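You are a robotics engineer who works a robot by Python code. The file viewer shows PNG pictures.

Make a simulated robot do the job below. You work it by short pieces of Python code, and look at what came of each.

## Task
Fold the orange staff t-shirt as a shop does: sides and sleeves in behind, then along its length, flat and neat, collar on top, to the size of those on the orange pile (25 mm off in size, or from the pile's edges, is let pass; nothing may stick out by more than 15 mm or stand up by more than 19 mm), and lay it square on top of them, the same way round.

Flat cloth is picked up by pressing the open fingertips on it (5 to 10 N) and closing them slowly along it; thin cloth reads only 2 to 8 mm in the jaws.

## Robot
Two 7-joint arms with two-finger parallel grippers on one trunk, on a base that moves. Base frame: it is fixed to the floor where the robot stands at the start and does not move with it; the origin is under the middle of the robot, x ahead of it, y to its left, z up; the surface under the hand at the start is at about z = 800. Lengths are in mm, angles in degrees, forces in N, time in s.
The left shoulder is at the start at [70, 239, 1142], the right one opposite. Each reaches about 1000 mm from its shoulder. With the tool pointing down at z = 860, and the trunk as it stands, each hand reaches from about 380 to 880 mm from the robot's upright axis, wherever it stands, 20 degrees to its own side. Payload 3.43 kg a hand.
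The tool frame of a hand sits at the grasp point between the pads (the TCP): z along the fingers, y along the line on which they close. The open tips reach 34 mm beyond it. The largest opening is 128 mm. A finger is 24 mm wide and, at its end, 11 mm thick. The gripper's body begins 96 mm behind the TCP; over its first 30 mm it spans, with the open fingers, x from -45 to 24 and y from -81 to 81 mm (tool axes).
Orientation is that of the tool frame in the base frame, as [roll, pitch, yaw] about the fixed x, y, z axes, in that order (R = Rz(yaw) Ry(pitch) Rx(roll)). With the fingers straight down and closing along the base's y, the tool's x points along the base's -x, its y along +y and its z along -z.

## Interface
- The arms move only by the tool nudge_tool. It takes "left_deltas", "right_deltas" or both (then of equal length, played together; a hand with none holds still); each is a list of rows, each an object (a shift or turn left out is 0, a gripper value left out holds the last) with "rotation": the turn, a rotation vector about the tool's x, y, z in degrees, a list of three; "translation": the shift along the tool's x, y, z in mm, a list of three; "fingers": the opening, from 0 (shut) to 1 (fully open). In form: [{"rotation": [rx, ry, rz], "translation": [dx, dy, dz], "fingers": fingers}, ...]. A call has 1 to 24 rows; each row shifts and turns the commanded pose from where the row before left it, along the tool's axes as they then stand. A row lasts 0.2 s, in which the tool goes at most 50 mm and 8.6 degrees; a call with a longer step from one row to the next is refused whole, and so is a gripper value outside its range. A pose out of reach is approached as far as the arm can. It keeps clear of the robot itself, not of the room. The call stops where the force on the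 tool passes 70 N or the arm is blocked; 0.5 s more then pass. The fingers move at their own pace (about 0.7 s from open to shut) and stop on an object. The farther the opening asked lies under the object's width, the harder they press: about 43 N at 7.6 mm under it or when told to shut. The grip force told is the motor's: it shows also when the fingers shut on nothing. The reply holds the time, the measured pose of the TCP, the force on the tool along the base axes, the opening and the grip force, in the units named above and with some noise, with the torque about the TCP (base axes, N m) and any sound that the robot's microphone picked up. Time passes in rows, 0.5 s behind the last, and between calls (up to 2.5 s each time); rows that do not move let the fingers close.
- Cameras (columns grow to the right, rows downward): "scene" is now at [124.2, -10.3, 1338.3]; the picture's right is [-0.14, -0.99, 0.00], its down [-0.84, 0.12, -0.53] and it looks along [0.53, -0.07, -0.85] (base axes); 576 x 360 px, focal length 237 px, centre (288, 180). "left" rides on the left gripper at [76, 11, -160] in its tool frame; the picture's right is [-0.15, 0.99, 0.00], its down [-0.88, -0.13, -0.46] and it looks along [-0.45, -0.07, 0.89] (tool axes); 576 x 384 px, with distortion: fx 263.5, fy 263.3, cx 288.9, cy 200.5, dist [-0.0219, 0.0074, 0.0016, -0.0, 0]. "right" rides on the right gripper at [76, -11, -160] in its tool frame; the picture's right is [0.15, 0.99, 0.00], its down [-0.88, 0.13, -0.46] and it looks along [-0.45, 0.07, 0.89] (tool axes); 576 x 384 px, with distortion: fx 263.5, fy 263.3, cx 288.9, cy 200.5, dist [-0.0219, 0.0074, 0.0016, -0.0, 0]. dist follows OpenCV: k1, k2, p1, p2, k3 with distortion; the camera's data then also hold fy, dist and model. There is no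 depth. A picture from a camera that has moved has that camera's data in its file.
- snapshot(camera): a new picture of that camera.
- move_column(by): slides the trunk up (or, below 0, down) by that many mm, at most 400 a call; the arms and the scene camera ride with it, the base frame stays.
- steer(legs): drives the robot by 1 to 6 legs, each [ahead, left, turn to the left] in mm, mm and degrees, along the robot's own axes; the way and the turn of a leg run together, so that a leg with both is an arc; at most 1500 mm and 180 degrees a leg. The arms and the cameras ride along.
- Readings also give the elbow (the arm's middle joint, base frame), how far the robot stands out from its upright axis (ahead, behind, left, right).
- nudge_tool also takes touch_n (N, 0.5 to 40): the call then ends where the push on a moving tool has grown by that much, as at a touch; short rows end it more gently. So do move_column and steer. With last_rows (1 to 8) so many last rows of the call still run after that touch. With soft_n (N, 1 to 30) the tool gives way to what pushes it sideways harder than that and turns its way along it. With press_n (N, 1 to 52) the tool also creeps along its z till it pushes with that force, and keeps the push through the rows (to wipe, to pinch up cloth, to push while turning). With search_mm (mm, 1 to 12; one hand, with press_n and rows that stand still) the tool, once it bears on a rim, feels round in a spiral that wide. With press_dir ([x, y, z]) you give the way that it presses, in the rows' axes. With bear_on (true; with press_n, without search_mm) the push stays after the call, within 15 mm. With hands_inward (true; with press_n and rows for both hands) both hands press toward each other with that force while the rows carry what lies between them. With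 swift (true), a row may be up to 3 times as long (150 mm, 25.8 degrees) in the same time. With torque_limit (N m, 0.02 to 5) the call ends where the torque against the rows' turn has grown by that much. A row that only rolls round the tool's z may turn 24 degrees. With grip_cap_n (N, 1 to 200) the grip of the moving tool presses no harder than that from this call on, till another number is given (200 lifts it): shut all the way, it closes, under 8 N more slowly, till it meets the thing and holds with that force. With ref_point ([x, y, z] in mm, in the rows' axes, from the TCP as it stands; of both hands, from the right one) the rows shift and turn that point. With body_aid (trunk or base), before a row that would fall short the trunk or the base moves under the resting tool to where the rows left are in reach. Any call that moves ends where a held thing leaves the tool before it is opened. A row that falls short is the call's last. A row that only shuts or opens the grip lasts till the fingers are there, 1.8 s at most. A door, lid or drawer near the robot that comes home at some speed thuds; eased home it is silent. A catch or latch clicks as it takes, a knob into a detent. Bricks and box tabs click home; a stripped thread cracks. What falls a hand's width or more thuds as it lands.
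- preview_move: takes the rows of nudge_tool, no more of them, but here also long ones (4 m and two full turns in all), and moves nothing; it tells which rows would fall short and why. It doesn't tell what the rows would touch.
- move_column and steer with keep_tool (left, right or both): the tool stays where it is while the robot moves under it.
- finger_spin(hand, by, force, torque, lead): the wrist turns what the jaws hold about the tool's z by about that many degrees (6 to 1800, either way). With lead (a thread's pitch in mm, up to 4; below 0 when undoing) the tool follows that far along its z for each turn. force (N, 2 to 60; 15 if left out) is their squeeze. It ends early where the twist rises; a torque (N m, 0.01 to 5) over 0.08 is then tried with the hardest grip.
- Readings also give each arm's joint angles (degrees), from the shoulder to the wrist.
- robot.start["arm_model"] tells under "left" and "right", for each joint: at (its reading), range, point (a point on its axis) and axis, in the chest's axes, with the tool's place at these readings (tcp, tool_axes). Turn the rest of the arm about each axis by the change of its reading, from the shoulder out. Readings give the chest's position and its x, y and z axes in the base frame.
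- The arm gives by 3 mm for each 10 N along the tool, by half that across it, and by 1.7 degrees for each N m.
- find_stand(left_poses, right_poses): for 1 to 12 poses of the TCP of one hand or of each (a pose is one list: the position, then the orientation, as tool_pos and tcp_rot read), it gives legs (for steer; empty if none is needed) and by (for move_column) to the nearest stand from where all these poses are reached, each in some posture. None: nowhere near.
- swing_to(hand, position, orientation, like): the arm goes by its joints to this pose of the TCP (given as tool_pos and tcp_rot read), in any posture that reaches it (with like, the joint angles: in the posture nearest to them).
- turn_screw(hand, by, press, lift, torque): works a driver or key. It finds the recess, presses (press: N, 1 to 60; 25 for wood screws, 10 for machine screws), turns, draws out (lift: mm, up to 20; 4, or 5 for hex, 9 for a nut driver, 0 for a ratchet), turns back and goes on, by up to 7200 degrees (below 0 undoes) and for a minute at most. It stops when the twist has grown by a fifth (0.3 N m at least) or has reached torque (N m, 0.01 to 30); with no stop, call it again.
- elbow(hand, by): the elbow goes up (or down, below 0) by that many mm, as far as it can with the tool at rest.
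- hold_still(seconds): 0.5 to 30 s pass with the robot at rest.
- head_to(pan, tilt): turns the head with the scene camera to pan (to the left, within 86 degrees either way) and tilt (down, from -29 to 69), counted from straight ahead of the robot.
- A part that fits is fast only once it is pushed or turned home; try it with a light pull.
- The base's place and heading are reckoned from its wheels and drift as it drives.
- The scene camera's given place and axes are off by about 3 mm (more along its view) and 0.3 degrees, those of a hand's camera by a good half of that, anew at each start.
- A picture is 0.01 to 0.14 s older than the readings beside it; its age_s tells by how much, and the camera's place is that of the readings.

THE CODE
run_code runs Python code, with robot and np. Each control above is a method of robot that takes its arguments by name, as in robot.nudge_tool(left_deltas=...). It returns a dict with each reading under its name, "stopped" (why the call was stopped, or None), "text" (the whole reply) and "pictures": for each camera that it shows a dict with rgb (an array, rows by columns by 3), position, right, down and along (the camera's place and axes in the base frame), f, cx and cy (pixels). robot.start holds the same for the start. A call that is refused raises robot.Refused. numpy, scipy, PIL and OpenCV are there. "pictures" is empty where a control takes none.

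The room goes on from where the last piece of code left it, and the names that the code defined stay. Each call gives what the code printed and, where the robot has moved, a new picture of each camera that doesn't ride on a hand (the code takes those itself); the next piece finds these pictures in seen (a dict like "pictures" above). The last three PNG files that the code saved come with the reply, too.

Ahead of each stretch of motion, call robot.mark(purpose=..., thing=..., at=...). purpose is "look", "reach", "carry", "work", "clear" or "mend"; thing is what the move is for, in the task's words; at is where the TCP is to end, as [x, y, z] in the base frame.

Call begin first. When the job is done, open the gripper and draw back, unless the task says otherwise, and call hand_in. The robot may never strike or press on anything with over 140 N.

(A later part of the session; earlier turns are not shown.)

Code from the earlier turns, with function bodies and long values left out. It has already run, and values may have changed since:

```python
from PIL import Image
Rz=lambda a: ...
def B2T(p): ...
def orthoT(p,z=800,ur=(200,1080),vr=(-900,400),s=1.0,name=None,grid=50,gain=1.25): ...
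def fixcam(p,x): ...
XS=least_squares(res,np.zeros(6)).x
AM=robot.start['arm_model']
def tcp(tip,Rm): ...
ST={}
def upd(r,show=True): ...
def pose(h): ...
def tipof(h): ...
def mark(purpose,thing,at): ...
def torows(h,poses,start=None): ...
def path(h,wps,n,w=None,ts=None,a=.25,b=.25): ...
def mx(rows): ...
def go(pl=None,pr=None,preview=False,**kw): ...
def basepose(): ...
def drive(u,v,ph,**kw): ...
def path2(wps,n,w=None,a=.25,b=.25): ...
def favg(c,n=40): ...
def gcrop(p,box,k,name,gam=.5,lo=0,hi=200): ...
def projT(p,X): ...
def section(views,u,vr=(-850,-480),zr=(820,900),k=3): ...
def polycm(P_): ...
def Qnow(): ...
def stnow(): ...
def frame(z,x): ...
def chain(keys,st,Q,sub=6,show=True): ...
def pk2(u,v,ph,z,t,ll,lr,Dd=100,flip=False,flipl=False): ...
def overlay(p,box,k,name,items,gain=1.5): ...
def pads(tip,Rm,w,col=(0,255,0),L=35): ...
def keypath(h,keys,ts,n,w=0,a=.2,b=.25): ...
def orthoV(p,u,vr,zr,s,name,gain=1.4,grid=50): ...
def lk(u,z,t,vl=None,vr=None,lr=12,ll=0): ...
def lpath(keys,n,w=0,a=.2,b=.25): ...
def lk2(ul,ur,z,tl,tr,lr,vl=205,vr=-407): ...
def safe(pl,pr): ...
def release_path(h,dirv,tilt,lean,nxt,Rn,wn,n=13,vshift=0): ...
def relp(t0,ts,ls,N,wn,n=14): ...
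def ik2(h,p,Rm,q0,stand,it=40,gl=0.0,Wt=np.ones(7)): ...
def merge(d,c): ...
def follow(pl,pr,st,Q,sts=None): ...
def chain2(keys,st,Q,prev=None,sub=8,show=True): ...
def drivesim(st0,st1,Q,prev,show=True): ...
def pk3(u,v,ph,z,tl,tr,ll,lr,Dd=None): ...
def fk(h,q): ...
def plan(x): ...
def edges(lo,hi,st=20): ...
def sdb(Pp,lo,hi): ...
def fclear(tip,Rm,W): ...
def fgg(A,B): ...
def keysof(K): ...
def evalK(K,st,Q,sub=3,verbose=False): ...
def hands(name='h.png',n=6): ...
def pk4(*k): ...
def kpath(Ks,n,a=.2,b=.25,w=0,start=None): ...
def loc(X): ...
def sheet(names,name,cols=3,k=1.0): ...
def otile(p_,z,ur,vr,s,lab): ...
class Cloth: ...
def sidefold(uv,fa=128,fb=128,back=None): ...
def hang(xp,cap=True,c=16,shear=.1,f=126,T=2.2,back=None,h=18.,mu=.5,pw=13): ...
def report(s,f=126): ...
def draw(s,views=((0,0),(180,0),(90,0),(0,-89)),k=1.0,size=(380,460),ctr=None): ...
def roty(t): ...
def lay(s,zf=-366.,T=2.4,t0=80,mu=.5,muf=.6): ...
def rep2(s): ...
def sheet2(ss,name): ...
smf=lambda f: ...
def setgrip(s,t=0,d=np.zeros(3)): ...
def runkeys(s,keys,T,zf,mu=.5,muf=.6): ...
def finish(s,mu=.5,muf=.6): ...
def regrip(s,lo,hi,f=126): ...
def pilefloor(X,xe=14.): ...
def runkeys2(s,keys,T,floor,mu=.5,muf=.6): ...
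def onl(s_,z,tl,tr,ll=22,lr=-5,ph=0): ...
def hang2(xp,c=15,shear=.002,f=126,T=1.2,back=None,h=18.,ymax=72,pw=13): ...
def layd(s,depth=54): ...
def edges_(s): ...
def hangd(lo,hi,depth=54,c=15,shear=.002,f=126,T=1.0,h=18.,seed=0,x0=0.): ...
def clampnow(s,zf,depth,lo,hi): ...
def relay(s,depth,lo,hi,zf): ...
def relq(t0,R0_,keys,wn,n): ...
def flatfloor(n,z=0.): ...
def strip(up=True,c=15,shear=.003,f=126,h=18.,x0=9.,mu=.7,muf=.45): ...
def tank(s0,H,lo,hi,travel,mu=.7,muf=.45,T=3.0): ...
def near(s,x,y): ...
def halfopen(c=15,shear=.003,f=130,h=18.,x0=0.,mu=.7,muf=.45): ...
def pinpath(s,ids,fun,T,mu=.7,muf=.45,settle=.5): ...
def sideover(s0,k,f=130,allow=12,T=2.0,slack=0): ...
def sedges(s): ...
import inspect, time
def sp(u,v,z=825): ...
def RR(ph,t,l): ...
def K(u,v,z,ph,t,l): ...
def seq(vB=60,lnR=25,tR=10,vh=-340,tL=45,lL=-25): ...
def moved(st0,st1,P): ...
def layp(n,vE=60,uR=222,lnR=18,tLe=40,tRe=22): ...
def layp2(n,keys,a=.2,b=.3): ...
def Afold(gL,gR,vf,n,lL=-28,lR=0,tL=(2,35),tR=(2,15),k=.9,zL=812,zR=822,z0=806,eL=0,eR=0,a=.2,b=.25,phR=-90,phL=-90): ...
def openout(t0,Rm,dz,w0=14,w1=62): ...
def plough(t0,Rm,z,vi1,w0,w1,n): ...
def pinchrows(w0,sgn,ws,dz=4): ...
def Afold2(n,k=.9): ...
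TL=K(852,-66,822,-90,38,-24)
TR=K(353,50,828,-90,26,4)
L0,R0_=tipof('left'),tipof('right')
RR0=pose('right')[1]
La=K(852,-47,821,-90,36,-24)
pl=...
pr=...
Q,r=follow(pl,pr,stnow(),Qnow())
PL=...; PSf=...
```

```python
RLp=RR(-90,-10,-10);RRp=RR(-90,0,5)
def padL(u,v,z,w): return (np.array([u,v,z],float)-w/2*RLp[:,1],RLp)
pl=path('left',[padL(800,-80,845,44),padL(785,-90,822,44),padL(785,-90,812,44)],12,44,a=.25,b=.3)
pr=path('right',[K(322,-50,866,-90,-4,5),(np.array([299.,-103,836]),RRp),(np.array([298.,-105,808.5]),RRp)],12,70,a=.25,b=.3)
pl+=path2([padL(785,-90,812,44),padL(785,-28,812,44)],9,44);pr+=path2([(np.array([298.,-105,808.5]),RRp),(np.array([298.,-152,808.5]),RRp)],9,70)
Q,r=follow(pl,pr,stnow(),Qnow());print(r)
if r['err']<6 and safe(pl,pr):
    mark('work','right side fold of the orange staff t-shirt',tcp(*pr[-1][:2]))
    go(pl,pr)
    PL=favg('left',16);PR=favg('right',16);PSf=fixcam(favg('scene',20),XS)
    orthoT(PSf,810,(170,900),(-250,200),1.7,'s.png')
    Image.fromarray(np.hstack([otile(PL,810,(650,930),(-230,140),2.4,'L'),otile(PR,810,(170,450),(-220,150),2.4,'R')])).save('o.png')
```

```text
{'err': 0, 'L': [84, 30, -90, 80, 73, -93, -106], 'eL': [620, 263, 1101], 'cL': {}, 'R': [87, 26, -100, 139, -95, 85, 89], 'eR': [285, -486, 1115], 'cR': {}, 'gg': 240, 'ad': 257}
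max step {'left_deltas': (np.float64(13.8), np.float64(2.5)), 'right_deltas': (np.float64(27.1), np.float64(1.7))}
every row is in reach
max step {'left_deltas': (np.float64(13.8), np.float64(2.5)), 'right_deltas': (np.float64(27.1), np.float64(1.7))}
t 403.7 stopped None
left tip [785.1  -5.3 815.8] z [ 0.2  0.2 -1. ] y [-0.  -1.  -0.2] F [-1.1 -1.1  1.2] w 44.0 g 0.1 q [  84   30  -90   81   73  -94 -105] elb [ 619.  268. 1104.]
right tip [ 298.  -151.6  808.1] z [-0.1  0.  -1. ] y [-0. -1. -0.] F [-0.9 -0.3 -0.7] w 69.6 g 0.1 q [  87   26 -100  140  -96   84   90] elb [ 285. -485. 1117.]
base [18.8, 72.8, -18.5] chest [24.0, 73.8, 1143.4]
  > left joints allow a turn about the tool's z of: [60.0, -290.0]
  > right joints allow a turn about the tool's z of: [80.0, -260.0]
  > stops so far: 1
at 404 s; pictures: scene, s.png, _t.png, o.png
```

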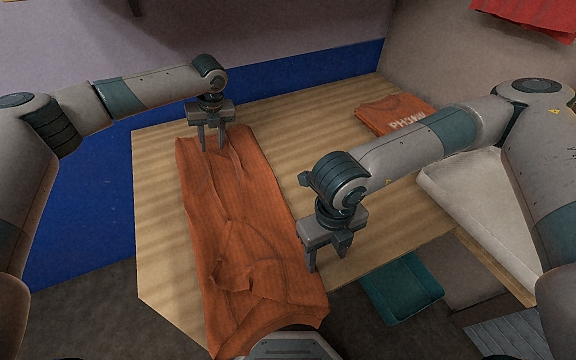

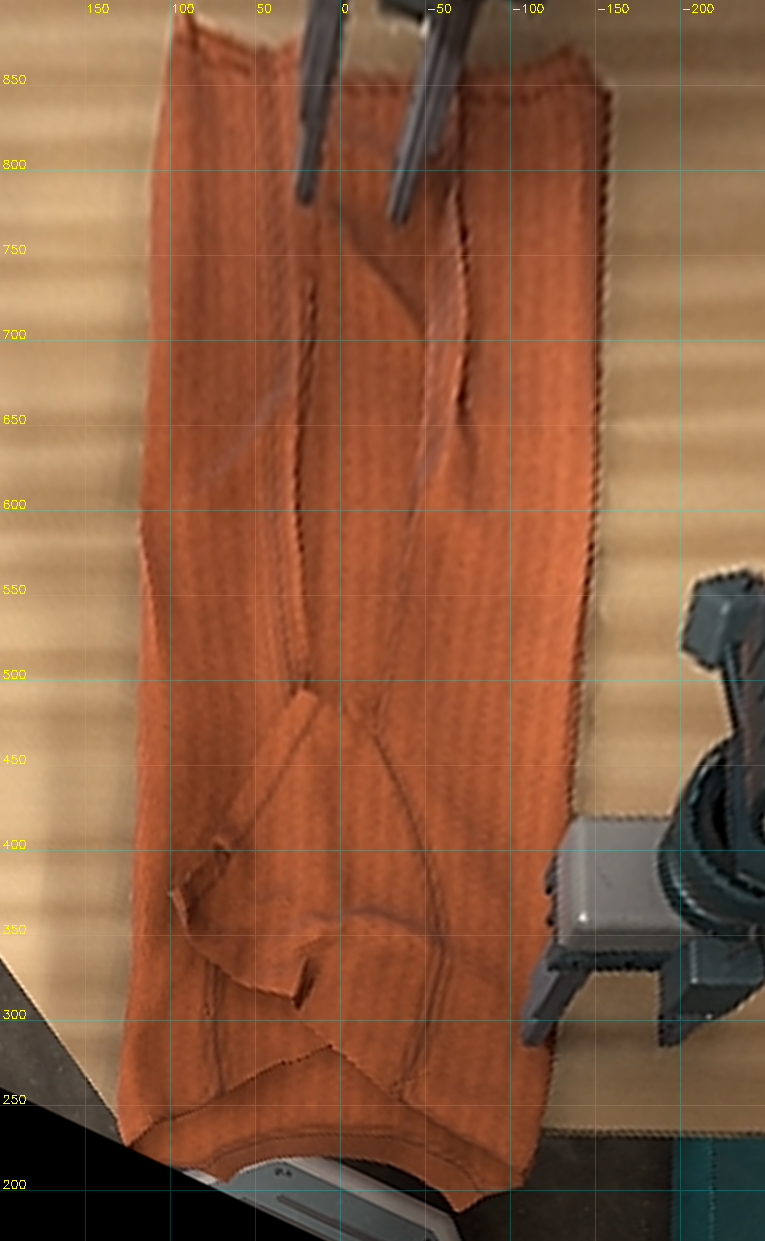

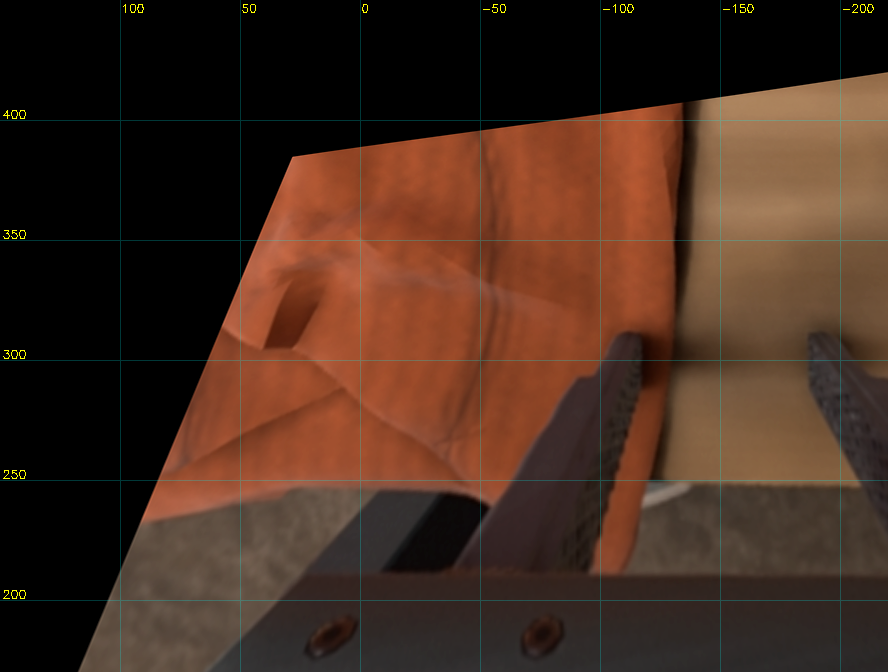

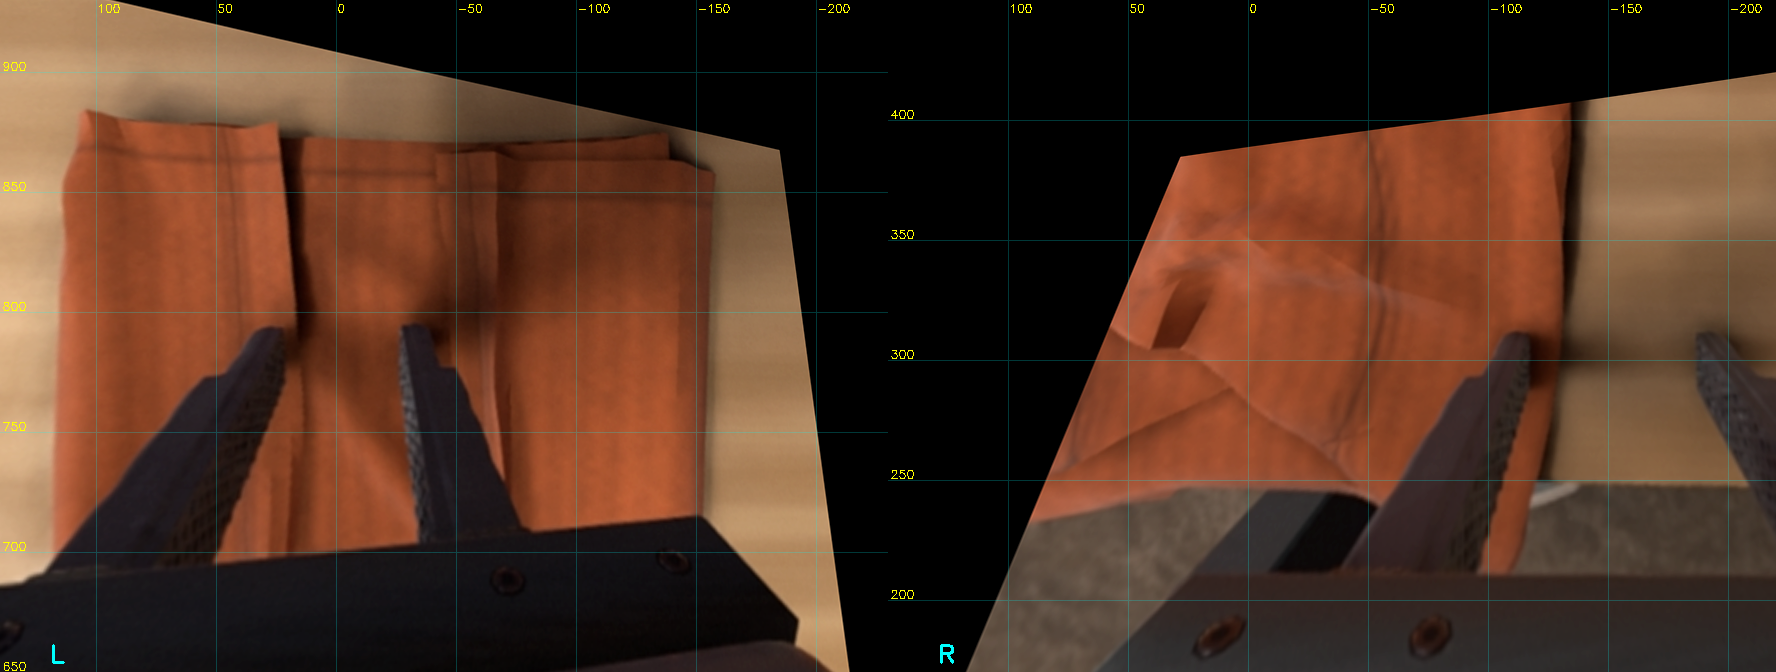

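```python
AX=-2.4;O0=np.array([194.,4.5,0])
def SP(y,x,z): return O0+Rz(AX)@np.array([y,x,z],float)
def two(y,z,t,ll=15,lr=-15,x=80,yr=None): return (SP(y,x,z),RR(AX,t,ll)),(SP(y if yr is None else yr,-x,z),RR(AX,t,lr))
def stand(y,zc=1143): p_=SP(y,0,0);return (p_[0],p_[1],AX,zc)
s0=stnow()
for yb,zc in((-140,1143),(-125,1143)):
    S3=stand(yb,zc);print('==',np.round(S3))
    OV=two(630,875,5)
    pre=(moved(S3,s0,OV[0]),moved(S3,s0,OV[1]));print(np.round(pre[0][0]),np.round(pre[1][0]))
    Q,prev,o=chain2([('up',K(785,-20,860,-80,-5,-5),K(310,-175,870,-85,0,5)),('pre',*pre)],s0,Qnow(),sub=10)
    Q,prev,o=chain2([('pinch',*two(645,806,0)),('a20',*two(610,888,22)),('a50',*two(530,1005,36))],S3,Q,OV,sub=6)
    S4=stand(yb-345,zc);prev=two(185,1005,36)
    Q,prev,o=chain2([('a145',*two(135,945,48)),('a165',*two(97,872,64)),('end',*two(88,826,75)),('drag',*two(48,826,75)),('back',*two(-10,822,85)),('down',*two(-10,795,90,22,-18)),('in',*two(36,795,90,22,-18))],S4,Q,prev,sub=6)
```

```text
== [  54.   10.   -2. 1143.]
[ 759. -183.  875.] [ 691. -328.  875.]
up err=0 L=[86, 29, -85, 75, 80, -96, -101] eL=[621, 258, 1118] cL={} R=[94, 29, -95, 138, -85, 86, 79] eR=[267, -503, 1168] cR={} gg=292 ad=417
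pre err=0 L=[82, 20, -74, 65, 85, -84, -47] eL=[613, 188, 1094] cL={} R=[88, 21, -88, 65, -85, 77, -48] eR=[312, -460, 1132] cR={} gg=110 ad=300
pinch err=0 L=[78, 14, -75, 49, 86, -83, -57] eL=[554, 300, 1067] cL={} R=[83, 14, -88, 49, -83, 78, -57] eR=[531, -323, 1094] cR={} gg=110 ad=300
a20 err=0 L=[80, 29, -76, 90, 70, -75, -33] eL=[526, 412, 1083] cL={} R=[89, 30, -91, 90, -102, 65, -30] eR=[493, -434, 1139] cR={} gg=110 ad=300
a50 err=0 L=[86, 36, -74, 117, 62, -82, -15] eL=[508, 459, 1131] cL={'wrist-shelf': 40, 'fore-shelf': 39, 'grip-shelf': 35} R=[98, 38, -89, 117, -114, 71, -10] eR=[459, -482, 1197] cR={'grip-shelf': 41} gg=110 ad=300
a145 err=0 L=[77, 39, -80, 134, 37, -84, -4] eL=[145, 492, 1073] cL={} R=[89, 40, -94, 134, -143, 76, 6] eR=[109, -480, 1140] cR={} gg=110 ad=300
a165 err=176 L=[62, 39, -92, 141, -3, -86, 1] eL=[110, 495, 977] cL={} R=[74, 38, -106, 143, -164, 89, 12] eR=[99, -471, 1040] cR={} gg=110 ad=300
end err=295 L=[52, 39, -99, 135, -29, -83, 4] eL=[76, 496, 925] cL={} R=[99, -2, -147, 137, -164, 108, 73] eR=[197, -205, 1184] cR={} gg=110 ad=233
drag err=137 L=[49, 39, -101, 139, -33, -88, 2] eL=[64, 494, 908] cL={} R=[97, -8, -147, 142, -164, 115, 80] eR=[194, -154, 1171] cR={} gg=110 ad=225
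back err=375 L=[41, 38, -108, 138, -56, -92, 0] eL=[27, 489, 867] cL={} R=[86, -23, -147, 144, -164, 115, 93] eR=[162, -49, 1093] cR={} gg=110 ad=212
down err=446 L=[42, 42, -112, 131, -66, -82, 10] eL=[18, 514, 882] cL={} R=[81, -23, -147, 144, -164, 115, 93] eR=[156, -49, 1060] cR={} gg=114 ad=221
in err=436 L=[46, 42, -110, 127, -61, -78, 13] eL=[37, 513, 898] cL={} R=[88, -23, -147, 139, -164, 115, 93] eR=[163, -49, 1103] cR={} gg=137 ad=246
== [  69.   10.   -2. 1143.]
[ 745. -176.  875.] [ 677. -321.  875.]
up err=0 L=[86, 29, -85, 75, 80, -96, -101] eL=[621, 258, 1118] cL={} R=[94, 29, -95, 138, -85, 86, 79] eR=[267, -503, 1168] cR={} gg=292 ad=417
pre err=0 L=[81, 21, -74, 69, 85, -85, -45] eL=[614, 201, 1091] cL={} R=[88, 23, -88, 69, -85, 76, -45] eR=[303, -470, 1132] cR={} gg=110 ad=300
pinch err=0 L=[77, 16, -75, 55, 86, -83, -53] eL=[565, 317, 1062] cL={} R=[83, 17, -88, 55, -83, 77, -54] eR=[541, -342, 1094] cR={} gg=110 ad=300
a20 err=0 L=[79, 30, -76, 94, 70, -75, -31] eL=[538, 419, 1081] cL={} R=[89, 31, -91, 94, -103, 65, -27] eR=[504, -442, 1139] cR={} gg=110 ad=300
a50 err=0 L=[86, 37, -73, 120, 62, -83, -14] eL=[521, 461, 1131] cL={'wrist-shelf': 40, 'fore-shelf': 39, 'grip-shelf': 35} R=[98, 38, -89, 120, -114, 72, -8] eR=[471, -486, 1198] cR={'grip-shelf': 41} gg=110 ad=300
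a145 err=0 L=[77, 39, -80, 137, 37, -85, -2] eL=[160, 491, 1072] cL={} R=[89, 40, -94, 137, -143, 78, 7] eR=[124, -480, 1140] cR={} gg=110 ad=300
a165 err=184 L=[61, 39, -93, 143, -5, -89, 1] eL=[125, 492, 974] cL={} R=[77, 37, -110, 144, -164, 92, 16] eR=[123, -465, 1051] cR={} gg=110 ad=300
end err=254 L=[52, 39, -101, 136, -31, -85, 4] eL=[90, 494, 923] cL={} R=[99, -5, -147, 139, -164, 111, 77] eR=[211, -182, 1182] cR={} gg=110 ad=228
drag err=155 L=[49, 38, -103, 141, -35, -90, 2] eL=[78, 491, 905] cL={} R=[96, -11, -147, 144, -164, 115, 82] eR=[206, -139, 1162] cR={} gg=110 ad=225
back err=388 L=[41, 37, -110, 139, -58, -94, 0] eL=[41, 485, 863] cL={} R=[84, -23, -147, 144, -164, 115, 93] eR=[174, -50, 1078] cR={} gg=110 ad=208
down err=459 L=[42, 41, -115, 132, -67, -84, 9] eL=[34, 511, 879] cL={} R=[79, -23, -147, 144, -164, 115, 93] eR=[167, -50, 1044] cR={} gg=114 ad=219
in err=453 L=[46, 41, -113, 129, -62, -80, 13] eL=[53, 510, 897] cL={} R=[86, -23, -147, 140, -164, 115, 93] eR=[176, -50, 1090] cR={} gg=137 ad=252
at 404 s; pictures: none, as the robot has not moved
```

```python
print(ST.get('trunk travel'),[k for k in ST if 'trunk' in k],[ST[k] for k in ST if 'trunk' in k])
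def margin(h,q):
    rg=np.array(AM[h]['range']);return np.minimum(q-rg[:,0],rg[:,1]-q)
def nullmove(h,q,p,Rm,st_,dz,steps=12):
    q=np.array(q,float)
    for i in range(steps):
        t,Rr,pts,ax=fk(h,q);J=np.concatenate([np.cross(ax,t-pts).T,300*ax.T]);nv=np.linalg.svd(J)[2][-1]
        d=(fk(h,q+np.degrees(nv*.01))[2][3]-pts[3]);g=d[2]/.01
        if abs(g)<5: break
        q=q+np.degrees(nv*np.clip(dz/steps/g,-.12,.12));q,e,W=ik2(h,p,Rm,q,st_)
    return q
res=[]
q0=np.array([89,40,-94,134,-143,76,6.])
t0=time.time()
for zc in (1143,1000):
 for bu in (-300,-400,-500):
  for bv,hd in((0,0),(120,-15),(240,-30),(0,-15),(-100,0),(100,0)):
   for ln in (0,18):
    for up in (0,120):
        st_=(bu,bv,hd,zc);A_=K(250,-80,900,AX,30,ln)
        q,e,W=ik2('right',tcp(*A_),A_[1],np.array([88,30,-90,90,-100,70,-40.]),st_,it=80)
        if e>2: continue
        if up: q=nullmove('right',q,tcp(*A_),A_[1],st_,up)
        best=None
        for tl,z in((40,860),(50,820),(55,805),(60,797),(65,797),(70,797),(75,797),(80,797),(85,797),(90,797)):
            B_=K(200,-80,z,AX,tl,ln);q,e,W=ik2('right',tcp(*B_),B_[1],q,st_,it=60)
            if e>2 or margin('right',q).min()<2: break
            best=(tl,np.round(q).astype(int).tolist(),np.round(W[3]).astype(int).tolist())
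        if best: res.append((best[0],zc,bu,bv,hd,ln,up,best[1],best[2]))
res.sort(key=lambda x:-x[0]);print(time.time()-t0)
for zc in (1143,1000):
    for r_ in [x for x in res if x[1]==zc][:14]: print(r_)
```

```text
None ['trunk travel left (down, up)'] [[-623.0, 317.0]]
2.036863088607788
(80, 1143, -500, -100, 0, 18, 0, [80, -9, -129, 88, -161, 110, 42], [-20, -250, 1051])
(75, 1143, -400, -100, 0, 0, 120, [90, -11, -143, 115, -159, 109, 63], [86, -235, 1122])
(75, 1143, -500, -100, 0, 0, 120, [93, -8, -144, 102, -161, 93, 58], [-8, -260, 1141])
(70, 1143, -400, 0, 0, 18, 120, [95, -10, -144, 116, -139, 108, 69], [90, -147, 1154])
(70, 1143, -400, 120, -15, 18, 120, [94, -4, -143, 117, -158, 103, 57], [31, -189, 1147])
(70, 1143, -400, 0, -15, 18, 0, [82, -9, -127, 107, -160, 111, 40], [29, -263, 1068])
(65, 1143, -400, 100, 0, 18, 120, [94, 9, -143, 126, -152, 108, 60], [97, -188, 1147])
(65, 1143, -500, 0, 0, 18, 0, [83, 9, -120, 103, -159, 104, 32], [-8, -279, 1074])
(65, 1143, -500, 0, -15, 18, 0, [83, -7, -121, 91, -158, 94, 27], [-71, -276, 1076])
(65, 1143, -500, 100, 0, 18, 120, [98, 9, -144, 111, -152, 92, 53], [-5, -189, 1175])
(60, 1143, -300, 0, 0, 18, 120, [95, -12, -139, 129, -128, 111, 76], [184, -126, 1157])
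(60, 1143, -300, 120, -15, 18, 120, [94, -4, -140, 132, -150, 109, 59], [131, -193, 1149])
(60, 1143, -300, 0, -15, 0, 120, [91, -7, -136, 132, -162, 104, 53], [134, -285, 1133])
(60, 1143, -300, -100, 0, 0, 120, [94, -14, -136, 129, -144, 109, 69], [181, -215, 1150])
(85, 1000, -400, 120, -15, 18, 120, [108, -9, -144, 126, -153, 113, 67], [22, -153, 1104])
(80, 1000, -400, 0, 0, 18, 120, [113, -15, -143, 127, -129, 109, 77], [57, -111, 1137])
(80, 1000, -400, -100, 0, 0, 120, [111, -15, -139, 127, -145, 108, 70], [59, -206, 1127])
(80, 1000, -500, 0, -15, 18, 0, [95, -8, -121, 101, -159, 104, 34], [-66, -271, 1023])
(80, 1000, -500, -100, 0, 0, 120, [112, -11, -144, 114, -151, 92, 64], [-36, -235, 1137])
(80, 1000, -500, -100, 0, 18, 0, [96, -6, -123, 101, -150, 113, 40], [-8, -263, 1031])
(75, 1000, -400, 0, 0, 0, 120, [107, 6, -137, 138, -160, 110, 57], [86, -260, 1104])
(75, 1000, -400, 0, -15, 0, 120, [110, -8, -134, 128, -160, 98, 55], [17, -276, 1123])
(75, 1000, -500, 0, 0, 18, 0, [96, 9, -120, 113, -155, 112, 35], [-3, -279, 1028])
(75, 1000, -500, 0, -15, 0, 120, [113, -10, -140, 112, -160, 79, 56], [-90, -258, 1146])
(70, 1000, -300, 0, 0, 18, 120, [117, -19, -134, 139, -114, 108, 85], [132, -74, 1164])
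(70, 1000, -400, 120, -15, 18, 0, [95, 11, -117, 128, -159, 111, 30], [3, -291, 1027])
(70, 1000, -400, 240, -30, 18, 120, [111, 3, -135, 122, -161, 84, 42], [-104, -203, 1136])
(70, 1000, -400, 0, -15, 18, 0, [99, -8, -118, 118, -145, 112, 39], [31, -270, 1056])
at 404 s; pictures: none, as the robot has not moved
```

```python
s0=stnow();S3=stand(-135,s0[3]);OV=two(625,872,6,14,-14)
pre=(moved(S3,s0,OV[0]),moved(S3,s0,OV[1]))
L0,R0_=tipof('left'),tipof('right')
pr=[(R0_+[0,-d,h],RRp,70) for d,h in((4,0),(9,0.5),(13,3),(15,10),(16,24))]
pl=[(L0+[0,d,h],RLp,44) for d,h in((0,1),(0,4),(0,9),(-1,16),(-3,26))]
pl+=path2([pl[-1][:2],K(782,-30,868,-78,-5,-5),pre[0]],18,42,a=.2,b=.3)
pr+=path2([pr[-1][:2],K(325,-185,872,-85,0,4),pre[1]],18,42,a=.15,b=.3)
pr=[(a,b,70 if i<8 else 42) for i,(a,b,w) in enumerate(pr)];pl=[(a,b,42 if i>=8 else 44) for i,(a,b,w) in enumerate(pl)]
Q,r=follow(pl,pr,stnow(),Qnow());print(r)
if r['err']<6 and r['gg']>40 and safe(pl,pr):
    mark('reach','hem of the orange staff t-shirt',tcp(*pre[0]))
    go(pl,pr)
    drive(*S3[:3]);print(basepose())
    PL=favg('left',16);PR=favg('right',16);PSf=fixcam(favg('scene',20),XS)
    orthoT(PSf,810,(170,950),(-250,270),1.6,'s.png')
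    Image.fromarray(np.hstack([otile(PL,808,(680,930),(-200,150),2.6,'L'),otile(PR,808,(680,930),(-200,150),2.6,'R')])).save('o.png')
```

```text
{'err': 0, 'L': [81, 21, -75, 69, 83, -84, -45], 'eL': [614, 198, 1090], 'cL': {}, 'R': [88, 22, -89, 69, -86, 76, -44], 'eR': [305, -467, 1134], 'cR': {}, 'gg': 103, 'ad': 291}
max step {'left_deltas': (np.float64(14.0), np.float64(4.8)), 'right_deltas': (np.float64(33.5), np.float64(4.8))}
every row is in reach
max step {'left_deltas': (np.float64(14.0), np.float64(4.8)), 'right_deltas': (np.float64(33.5), np.float64(4.8))}
t 409.0 stopped None
left tip [ 749.9 -179.1  873.1] z [-0.  -0.3 -1. ] y [ 0.9 -0.4  0.1] F [-0.3 -1.3 -0.9] w 41.1 g 0.0 q [ 82  21 -74  70  83 -85 -43] elb [ 614.  201. 1091.]
right tip [ 682.5 -323.8  872.5] z [ 0.2  0.2 -1. ] y [ 0.9 -0.4  0.1] F [-0.9  1.7  0.5] w 41.4 g 0.0 q [ 89  23 -88  71 -87  76 -44] elb [ 303. -469. 1133.]
base [18.8, 72.8, -18.5] chest [24.7, 73.0, 1142.0]
  > left joints allow a turn about the tool's z of: [120.0, -220.0]
  > right joints allow a turn about the tool's z of: [220.0, -120.0]
  > stops so far: 1
t 410.6 stopped None
left tip [822.8  55.9 873.7] z [ 0.1 -0.2 -1. ] y [ 1.  -0.   0.1] F [ 0.6 -1.7 -0.6] w 41.1 g 0.0 q [ 82  21 -74  70  83 -85 -43] elb [ 553.  356. 1091.]
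right tip [ 815.6 -103.7  873.3] z [ 0.1  0.2 -1. ] y [ 1.  -0.   0.1] F [-1.3  1.4  0.4] w 41.4 g 0.1 q [ 89  23 -88  71 -87  76 -44] elb [ 521. -383. 1134.]
base [62.5, 17.3, 4.4] chest [63.5, 19.4, 1142.1]
  > stops so far: 1
(np.float64(64.05665657797151), np.float64(10.113592242710794), -2.0999999999999996)
at 411 s; pictures: scene, s.png, _t.png, o.png
```

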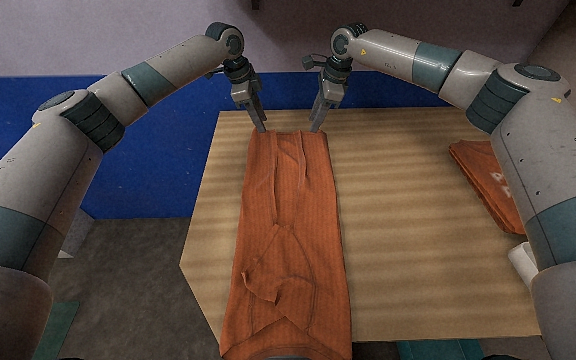

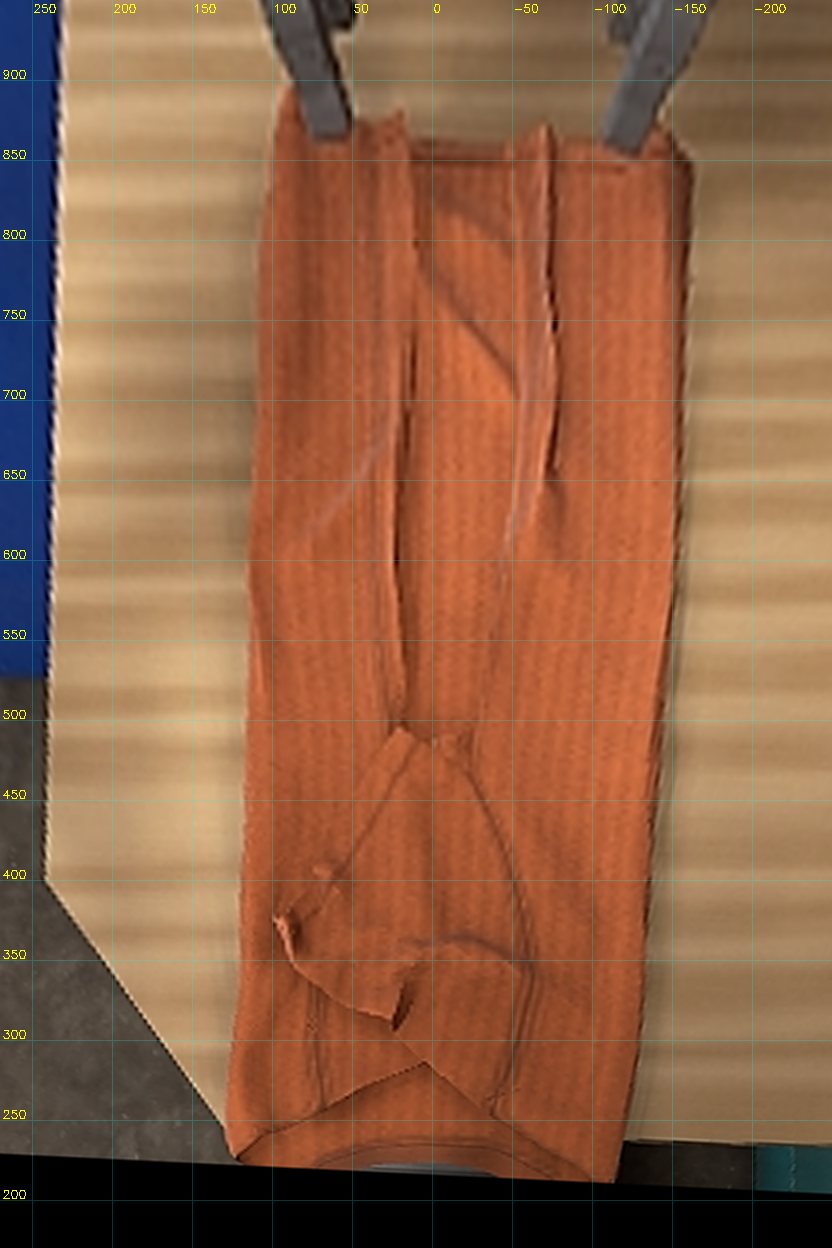

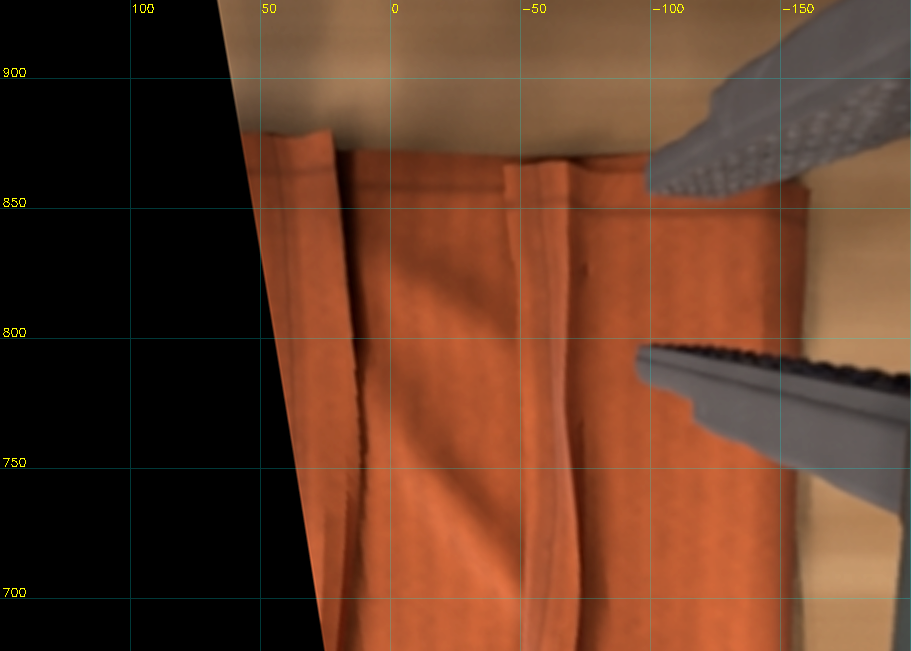

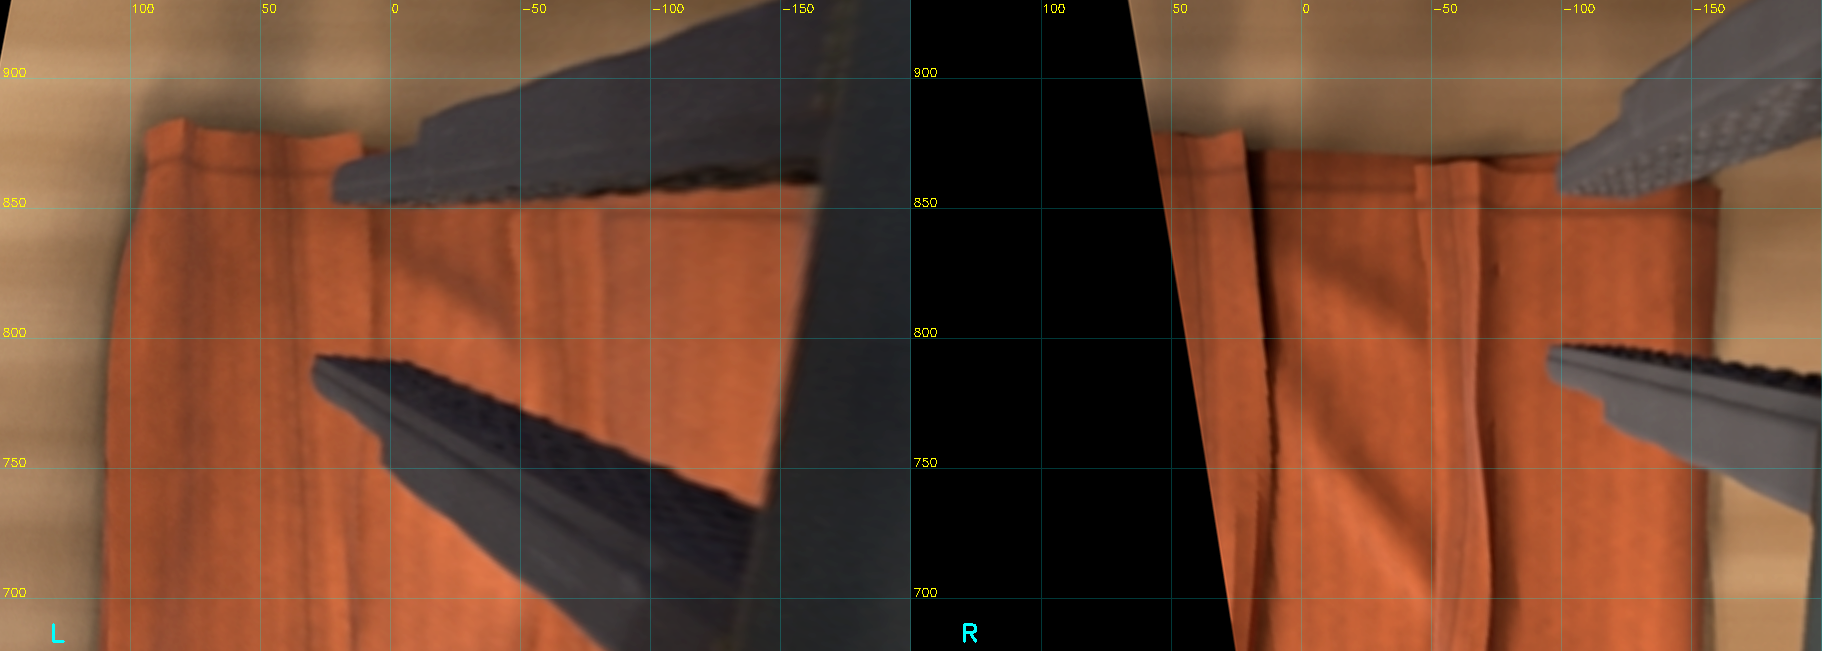

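```python
AX=-3.0
RLh=RR(AX,0,13);RRh=RR(AX,0,-13)
pl=path('left',[(np.array([840.,49,816]),RLh)],8,44,a=.25,b=.4);pr=path('right',[(np.array([830.,-108,816]),RRh)],8,44,a=.25,b=.4)
Q,r=follow(pl,pr,stnow(),Qnow());print(r)
print(pose('left')[1][:,1],RLh[:,1])
if r['err']<3 and safe(pl,pr):
    go(pl,pr)
    ws=(40,35.5,31,26.5,22,18,14,10.5,7)
    upd(robot.nudge_tool(left_deltas=pinchrows(44,-1,ws,6),right_deltas=pinchrows(44,-1,ws,6),press_n=7))
    PL=favg('left',12);PR=favg('right',12)
    Image.fromarray(np.hstack([otile(PL,808,(740,920),(-130,140),3.4,'L'),otile(PR,808,(740,920),(-200,70),3.4,'R')])).save('o.png')
```

```text
{'err': 0, 'L': [79, 13, -76, 52, 85, -85, -54], 'eL': [563, 300, 1072], 'cL': {}, 'R': [84, 17, -89, 56, -84, 78, -52], 'eR': [538, -343, 1102], 'cR': {}, 'gg': 94, 'ad': 279}
[ 1.  -0.   0.1] [ 1.  -0.1  0. ]
max step {'left_deltas': (np.float64(10.0), np.float64(1.0)), 'right_deltas': (np.float64(9.7), np.float64(1.0))}
every row is in reach
max step {'left_deltas': (np.float64(10.0), np.float64(1.0)), 'right_deltas': (np.float64(9.7), np.float64(1.0))}
t 412.6 stopped None
left tip [840.4  48.4 815.4] z [-0.  -0.2 -1. ] y [ 1.  -0.1  0. ] F [-0.4 -1.7 -0.2] w 44.0 g 0.1 q [ 79  14 -75  54  84 -85 -53] elb [ 560.  304. 1071.]
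right tip [ 830.5 -108.4  815.3] z [ 0.   0.2 -1. ] y [ 1.  -0.1  0. ] F [-0.8  0.5  1.1] w 44.8 g 0.0 q [ 84  17 -88  56 -84  78 -51] elb [ 531. -344. 1103.]
base [62.5, 17.3, 4.3] chest [64.3, 19.5, 1142.0]
  > left joints allow a turn about the tool's z of: [110.0, -230.0]
  > right joints allow a turn about the tool's z of: [220.0, -120.0]
  > stops so far: 1
t 420.7 stopped None
left tip [823.3  45.9 806.2] z [-0.  -0.2 -1. ] y [ 1.  -0.1  0. ] F [ 1.  -1.3  7.5] w 7.0 g 8.9 q [ 78  16 -75  59  83 -85 -49] elb [ 556.  316. 1060.]
right tip [ 812.6 -103.9  805.8] z [ 0.   0.2 -1. ] y [ 1.  -0.1  0. ] F [1.5 0.1 6.6] w 3.3 g 43.2 q [ 84  19 -89  62 -86  77 -48] elb [ 527. -357. 1098.]
base [62.5, 17.3, 4.3] chest [62.7, 19.3, 1142.1]
  > left joints allow a turn about the tool's z of: [120.0, -220.0]
  > right joints allow a turn about the tool's z of: [220.0, -120.0]
  > stops so far: 1
at 421 s; pictures: scene, _t.png, o.png
```

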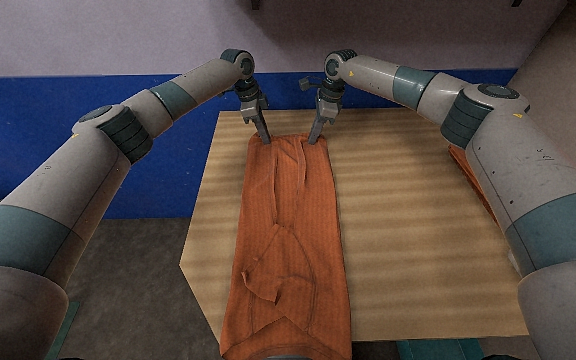

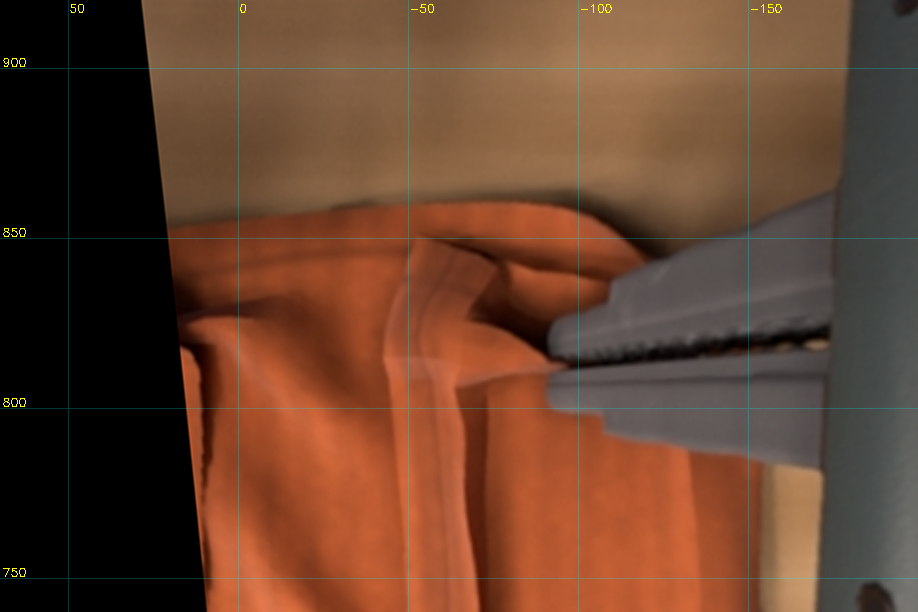

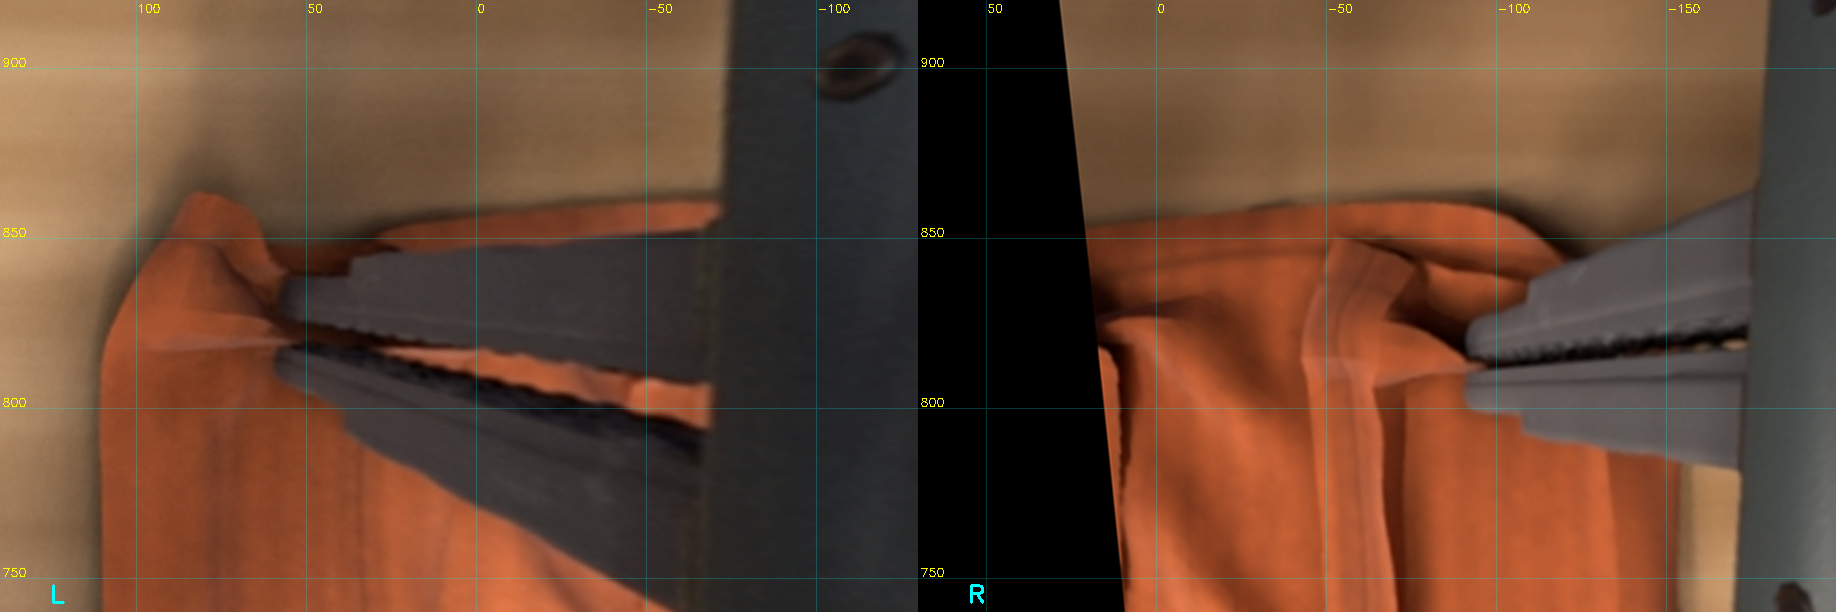

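```python
R0_=tipof('right');d=Rz(AX)@np.array([1.,0,0])
near=R0_-1.6*d
def rp(w,dz,t): 
    Rm=RR(AX,t,-13);return (near+[0,0,dz]+w/2*Rm[:,1],Rm,w)
pr=[rp(12,1.5,0),rp(22,2,0),rp(33,2.5,0),rp(43,3,0),rp(50,10,-1),rp(58,17,-2),rp(66,18,-2.5),rp(68,14,-2.6),rp(68,8,-2.6),rp(68,5,-2.6)]
rr=torows('right',pr);rl=[{'fingers':10.3/128}]*3+[{'fingers':0.0}]*7
print(mx(rr))
upd(robot.nudge_tool(left_deltas=rl,right_deltas=rr))
PL=favg('left',12);PR=favg('right',12)
Image.fromarray(np.hstack([otile(PL,806,(740,920),(-130,140),3.4,'L'),otile(PR,806,(740,920),(-200,70),3.4,'R')])).save('o.png')
```

```text
(np.float64(7.9), np.float64(1.0))
t 425.1 stopped None
left tip [824.3  45.5 807.3] z [-0.  -0.2 -1. ] y [ 1.  -0.1 -0. ] F [ 1.8 -2.1  1.5] w 5.2 g 43.4 q [ 78  16 -75  59  83 -85 -49] elb [ 556.  316. 1061.]
right tip [ 845.  -105.5  805.6] z [-0.   0.2 -1. ] y [ 1.  -0.1 -0.1] F [-0.7  1.2  1.8] w 68.1 g 0.0 q [ 84  11 -88  43 -82  82 -59] elb [ 540. -301. 1098.]
base [62.5, 17.3, 4.3] chest [63.9, 19.6, 1142.0]
  > left joints allow a turn about the tool's z of: [120.0, -220.0]
  > right joints allow a turn about the tool's z of: [230.0, -110.0]
  > stops so far: 1
at 425 s; pictures: scene, _t.png, o.png
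```

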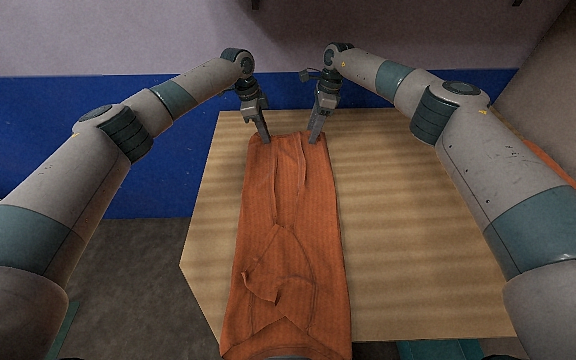

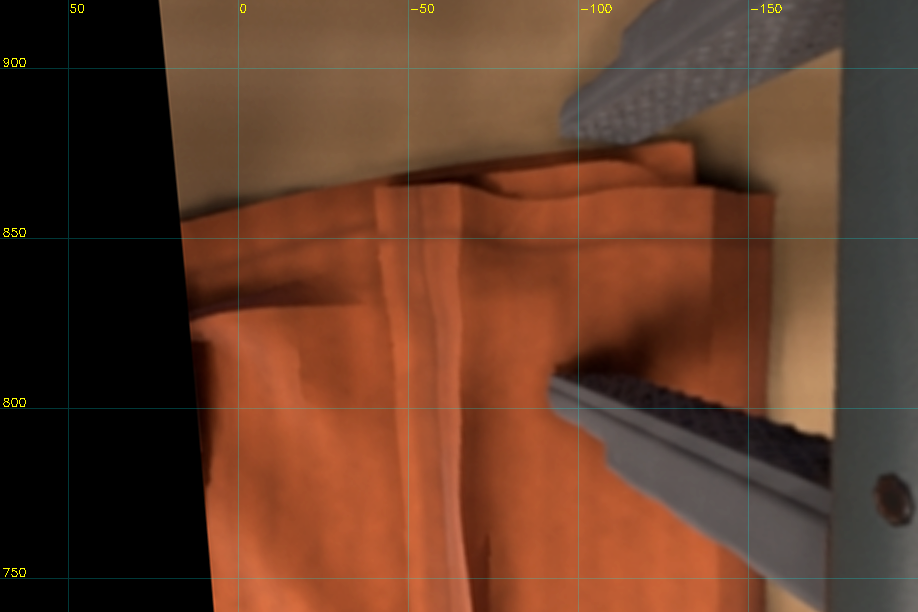

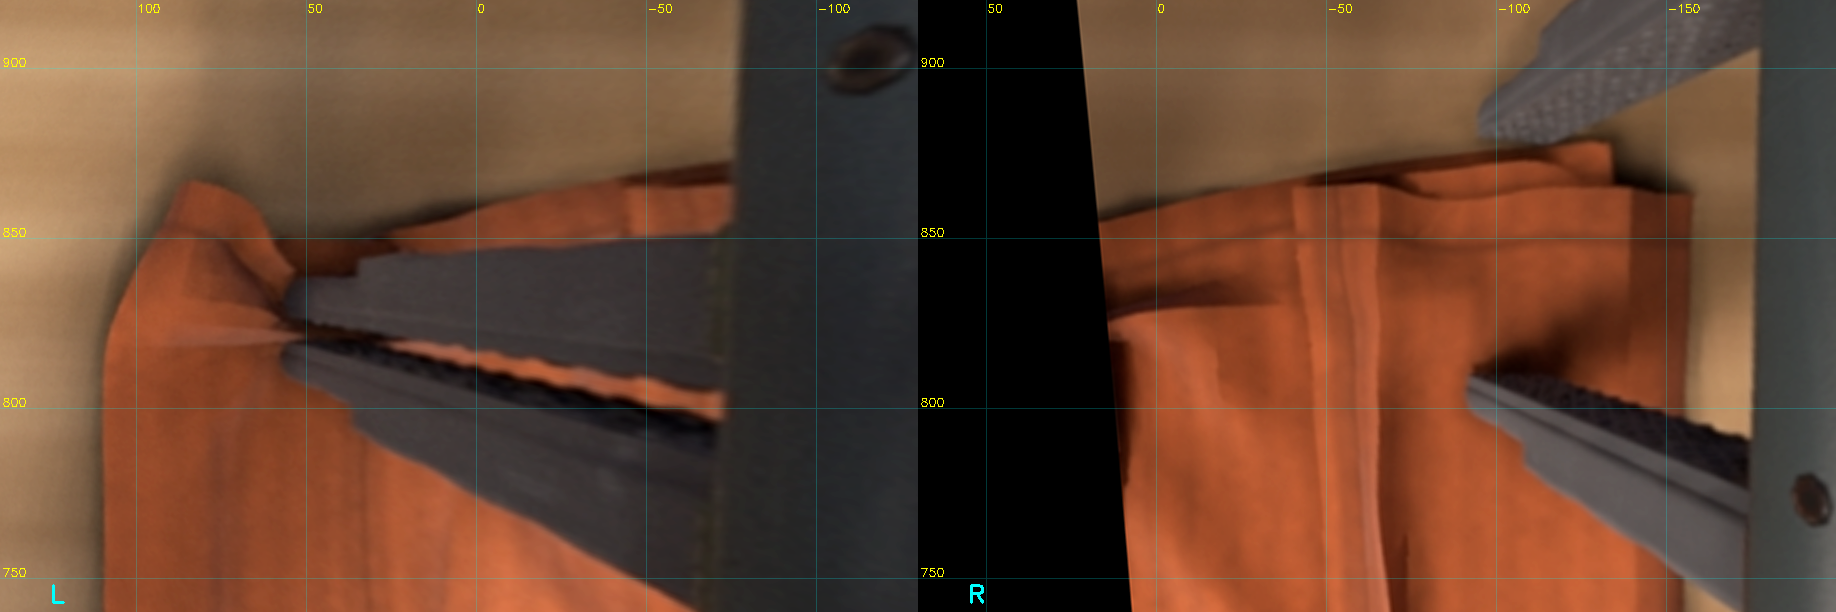

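```python
R0_,Rm0=tipof('right'),pose('right')[1]
near=R0_-34*Rm0[:,1]
ws=[68,68,63,57,51,45,39,33,28,23,19,15,11.5,8]
pr=[rp(w,0,-min(6,np.degrees(np.arcsin(3.6/(w+11))))) for w in ws]
rr=torows('right',pr)+[{'fingers':8/128},{'fingers':0.0},{'fingers':0.0}]
print(mx(rr[:-3]))
upd(robot.nudge_tool(right_deltas=rr,press_n=8))
PL=favg('left',12);PR=favg('right',12)
Image.fromarray(np.hstack([otile(PL,806,(740,920),(-130,140),3.4,'L'),otile(PR,806,(740,920),(-200,70),3.4,'R')])).save('o.png')
```

```text
(np.float64(2.9), np.float64(0.7))
t 428.7 stopped None
left tip [824.2  45.6 807.4] z [-0.  -0.2 -1. ] y [ 1.  -0.1 -0. ] F [ 0.3 -1.5  1.1] w 5.2 g 43.4 q [ 78  16 -75  59  83 -85 -49] elb [ 556.  315. 1061.]
right tip [ 815.6 -103.1  805.1] z [-0.1  0.2 -1. ] y [ 1.  -0.1 -0.1] F [2.4 0.1 8. ] w 6.3 g 28.2 q [ 83  14 -88  50 -81  83 -54] elb [ 536. -324. 1095.]
base [62.5, 17.3, 4.3] chest [63.4, 19.6, 1142.1]
  > right joints allow a turn about the tool's z of: [230.0, -110.0]
  > stops so far: 1
at 429 s; pictures: scene, _t.png, o.png
```

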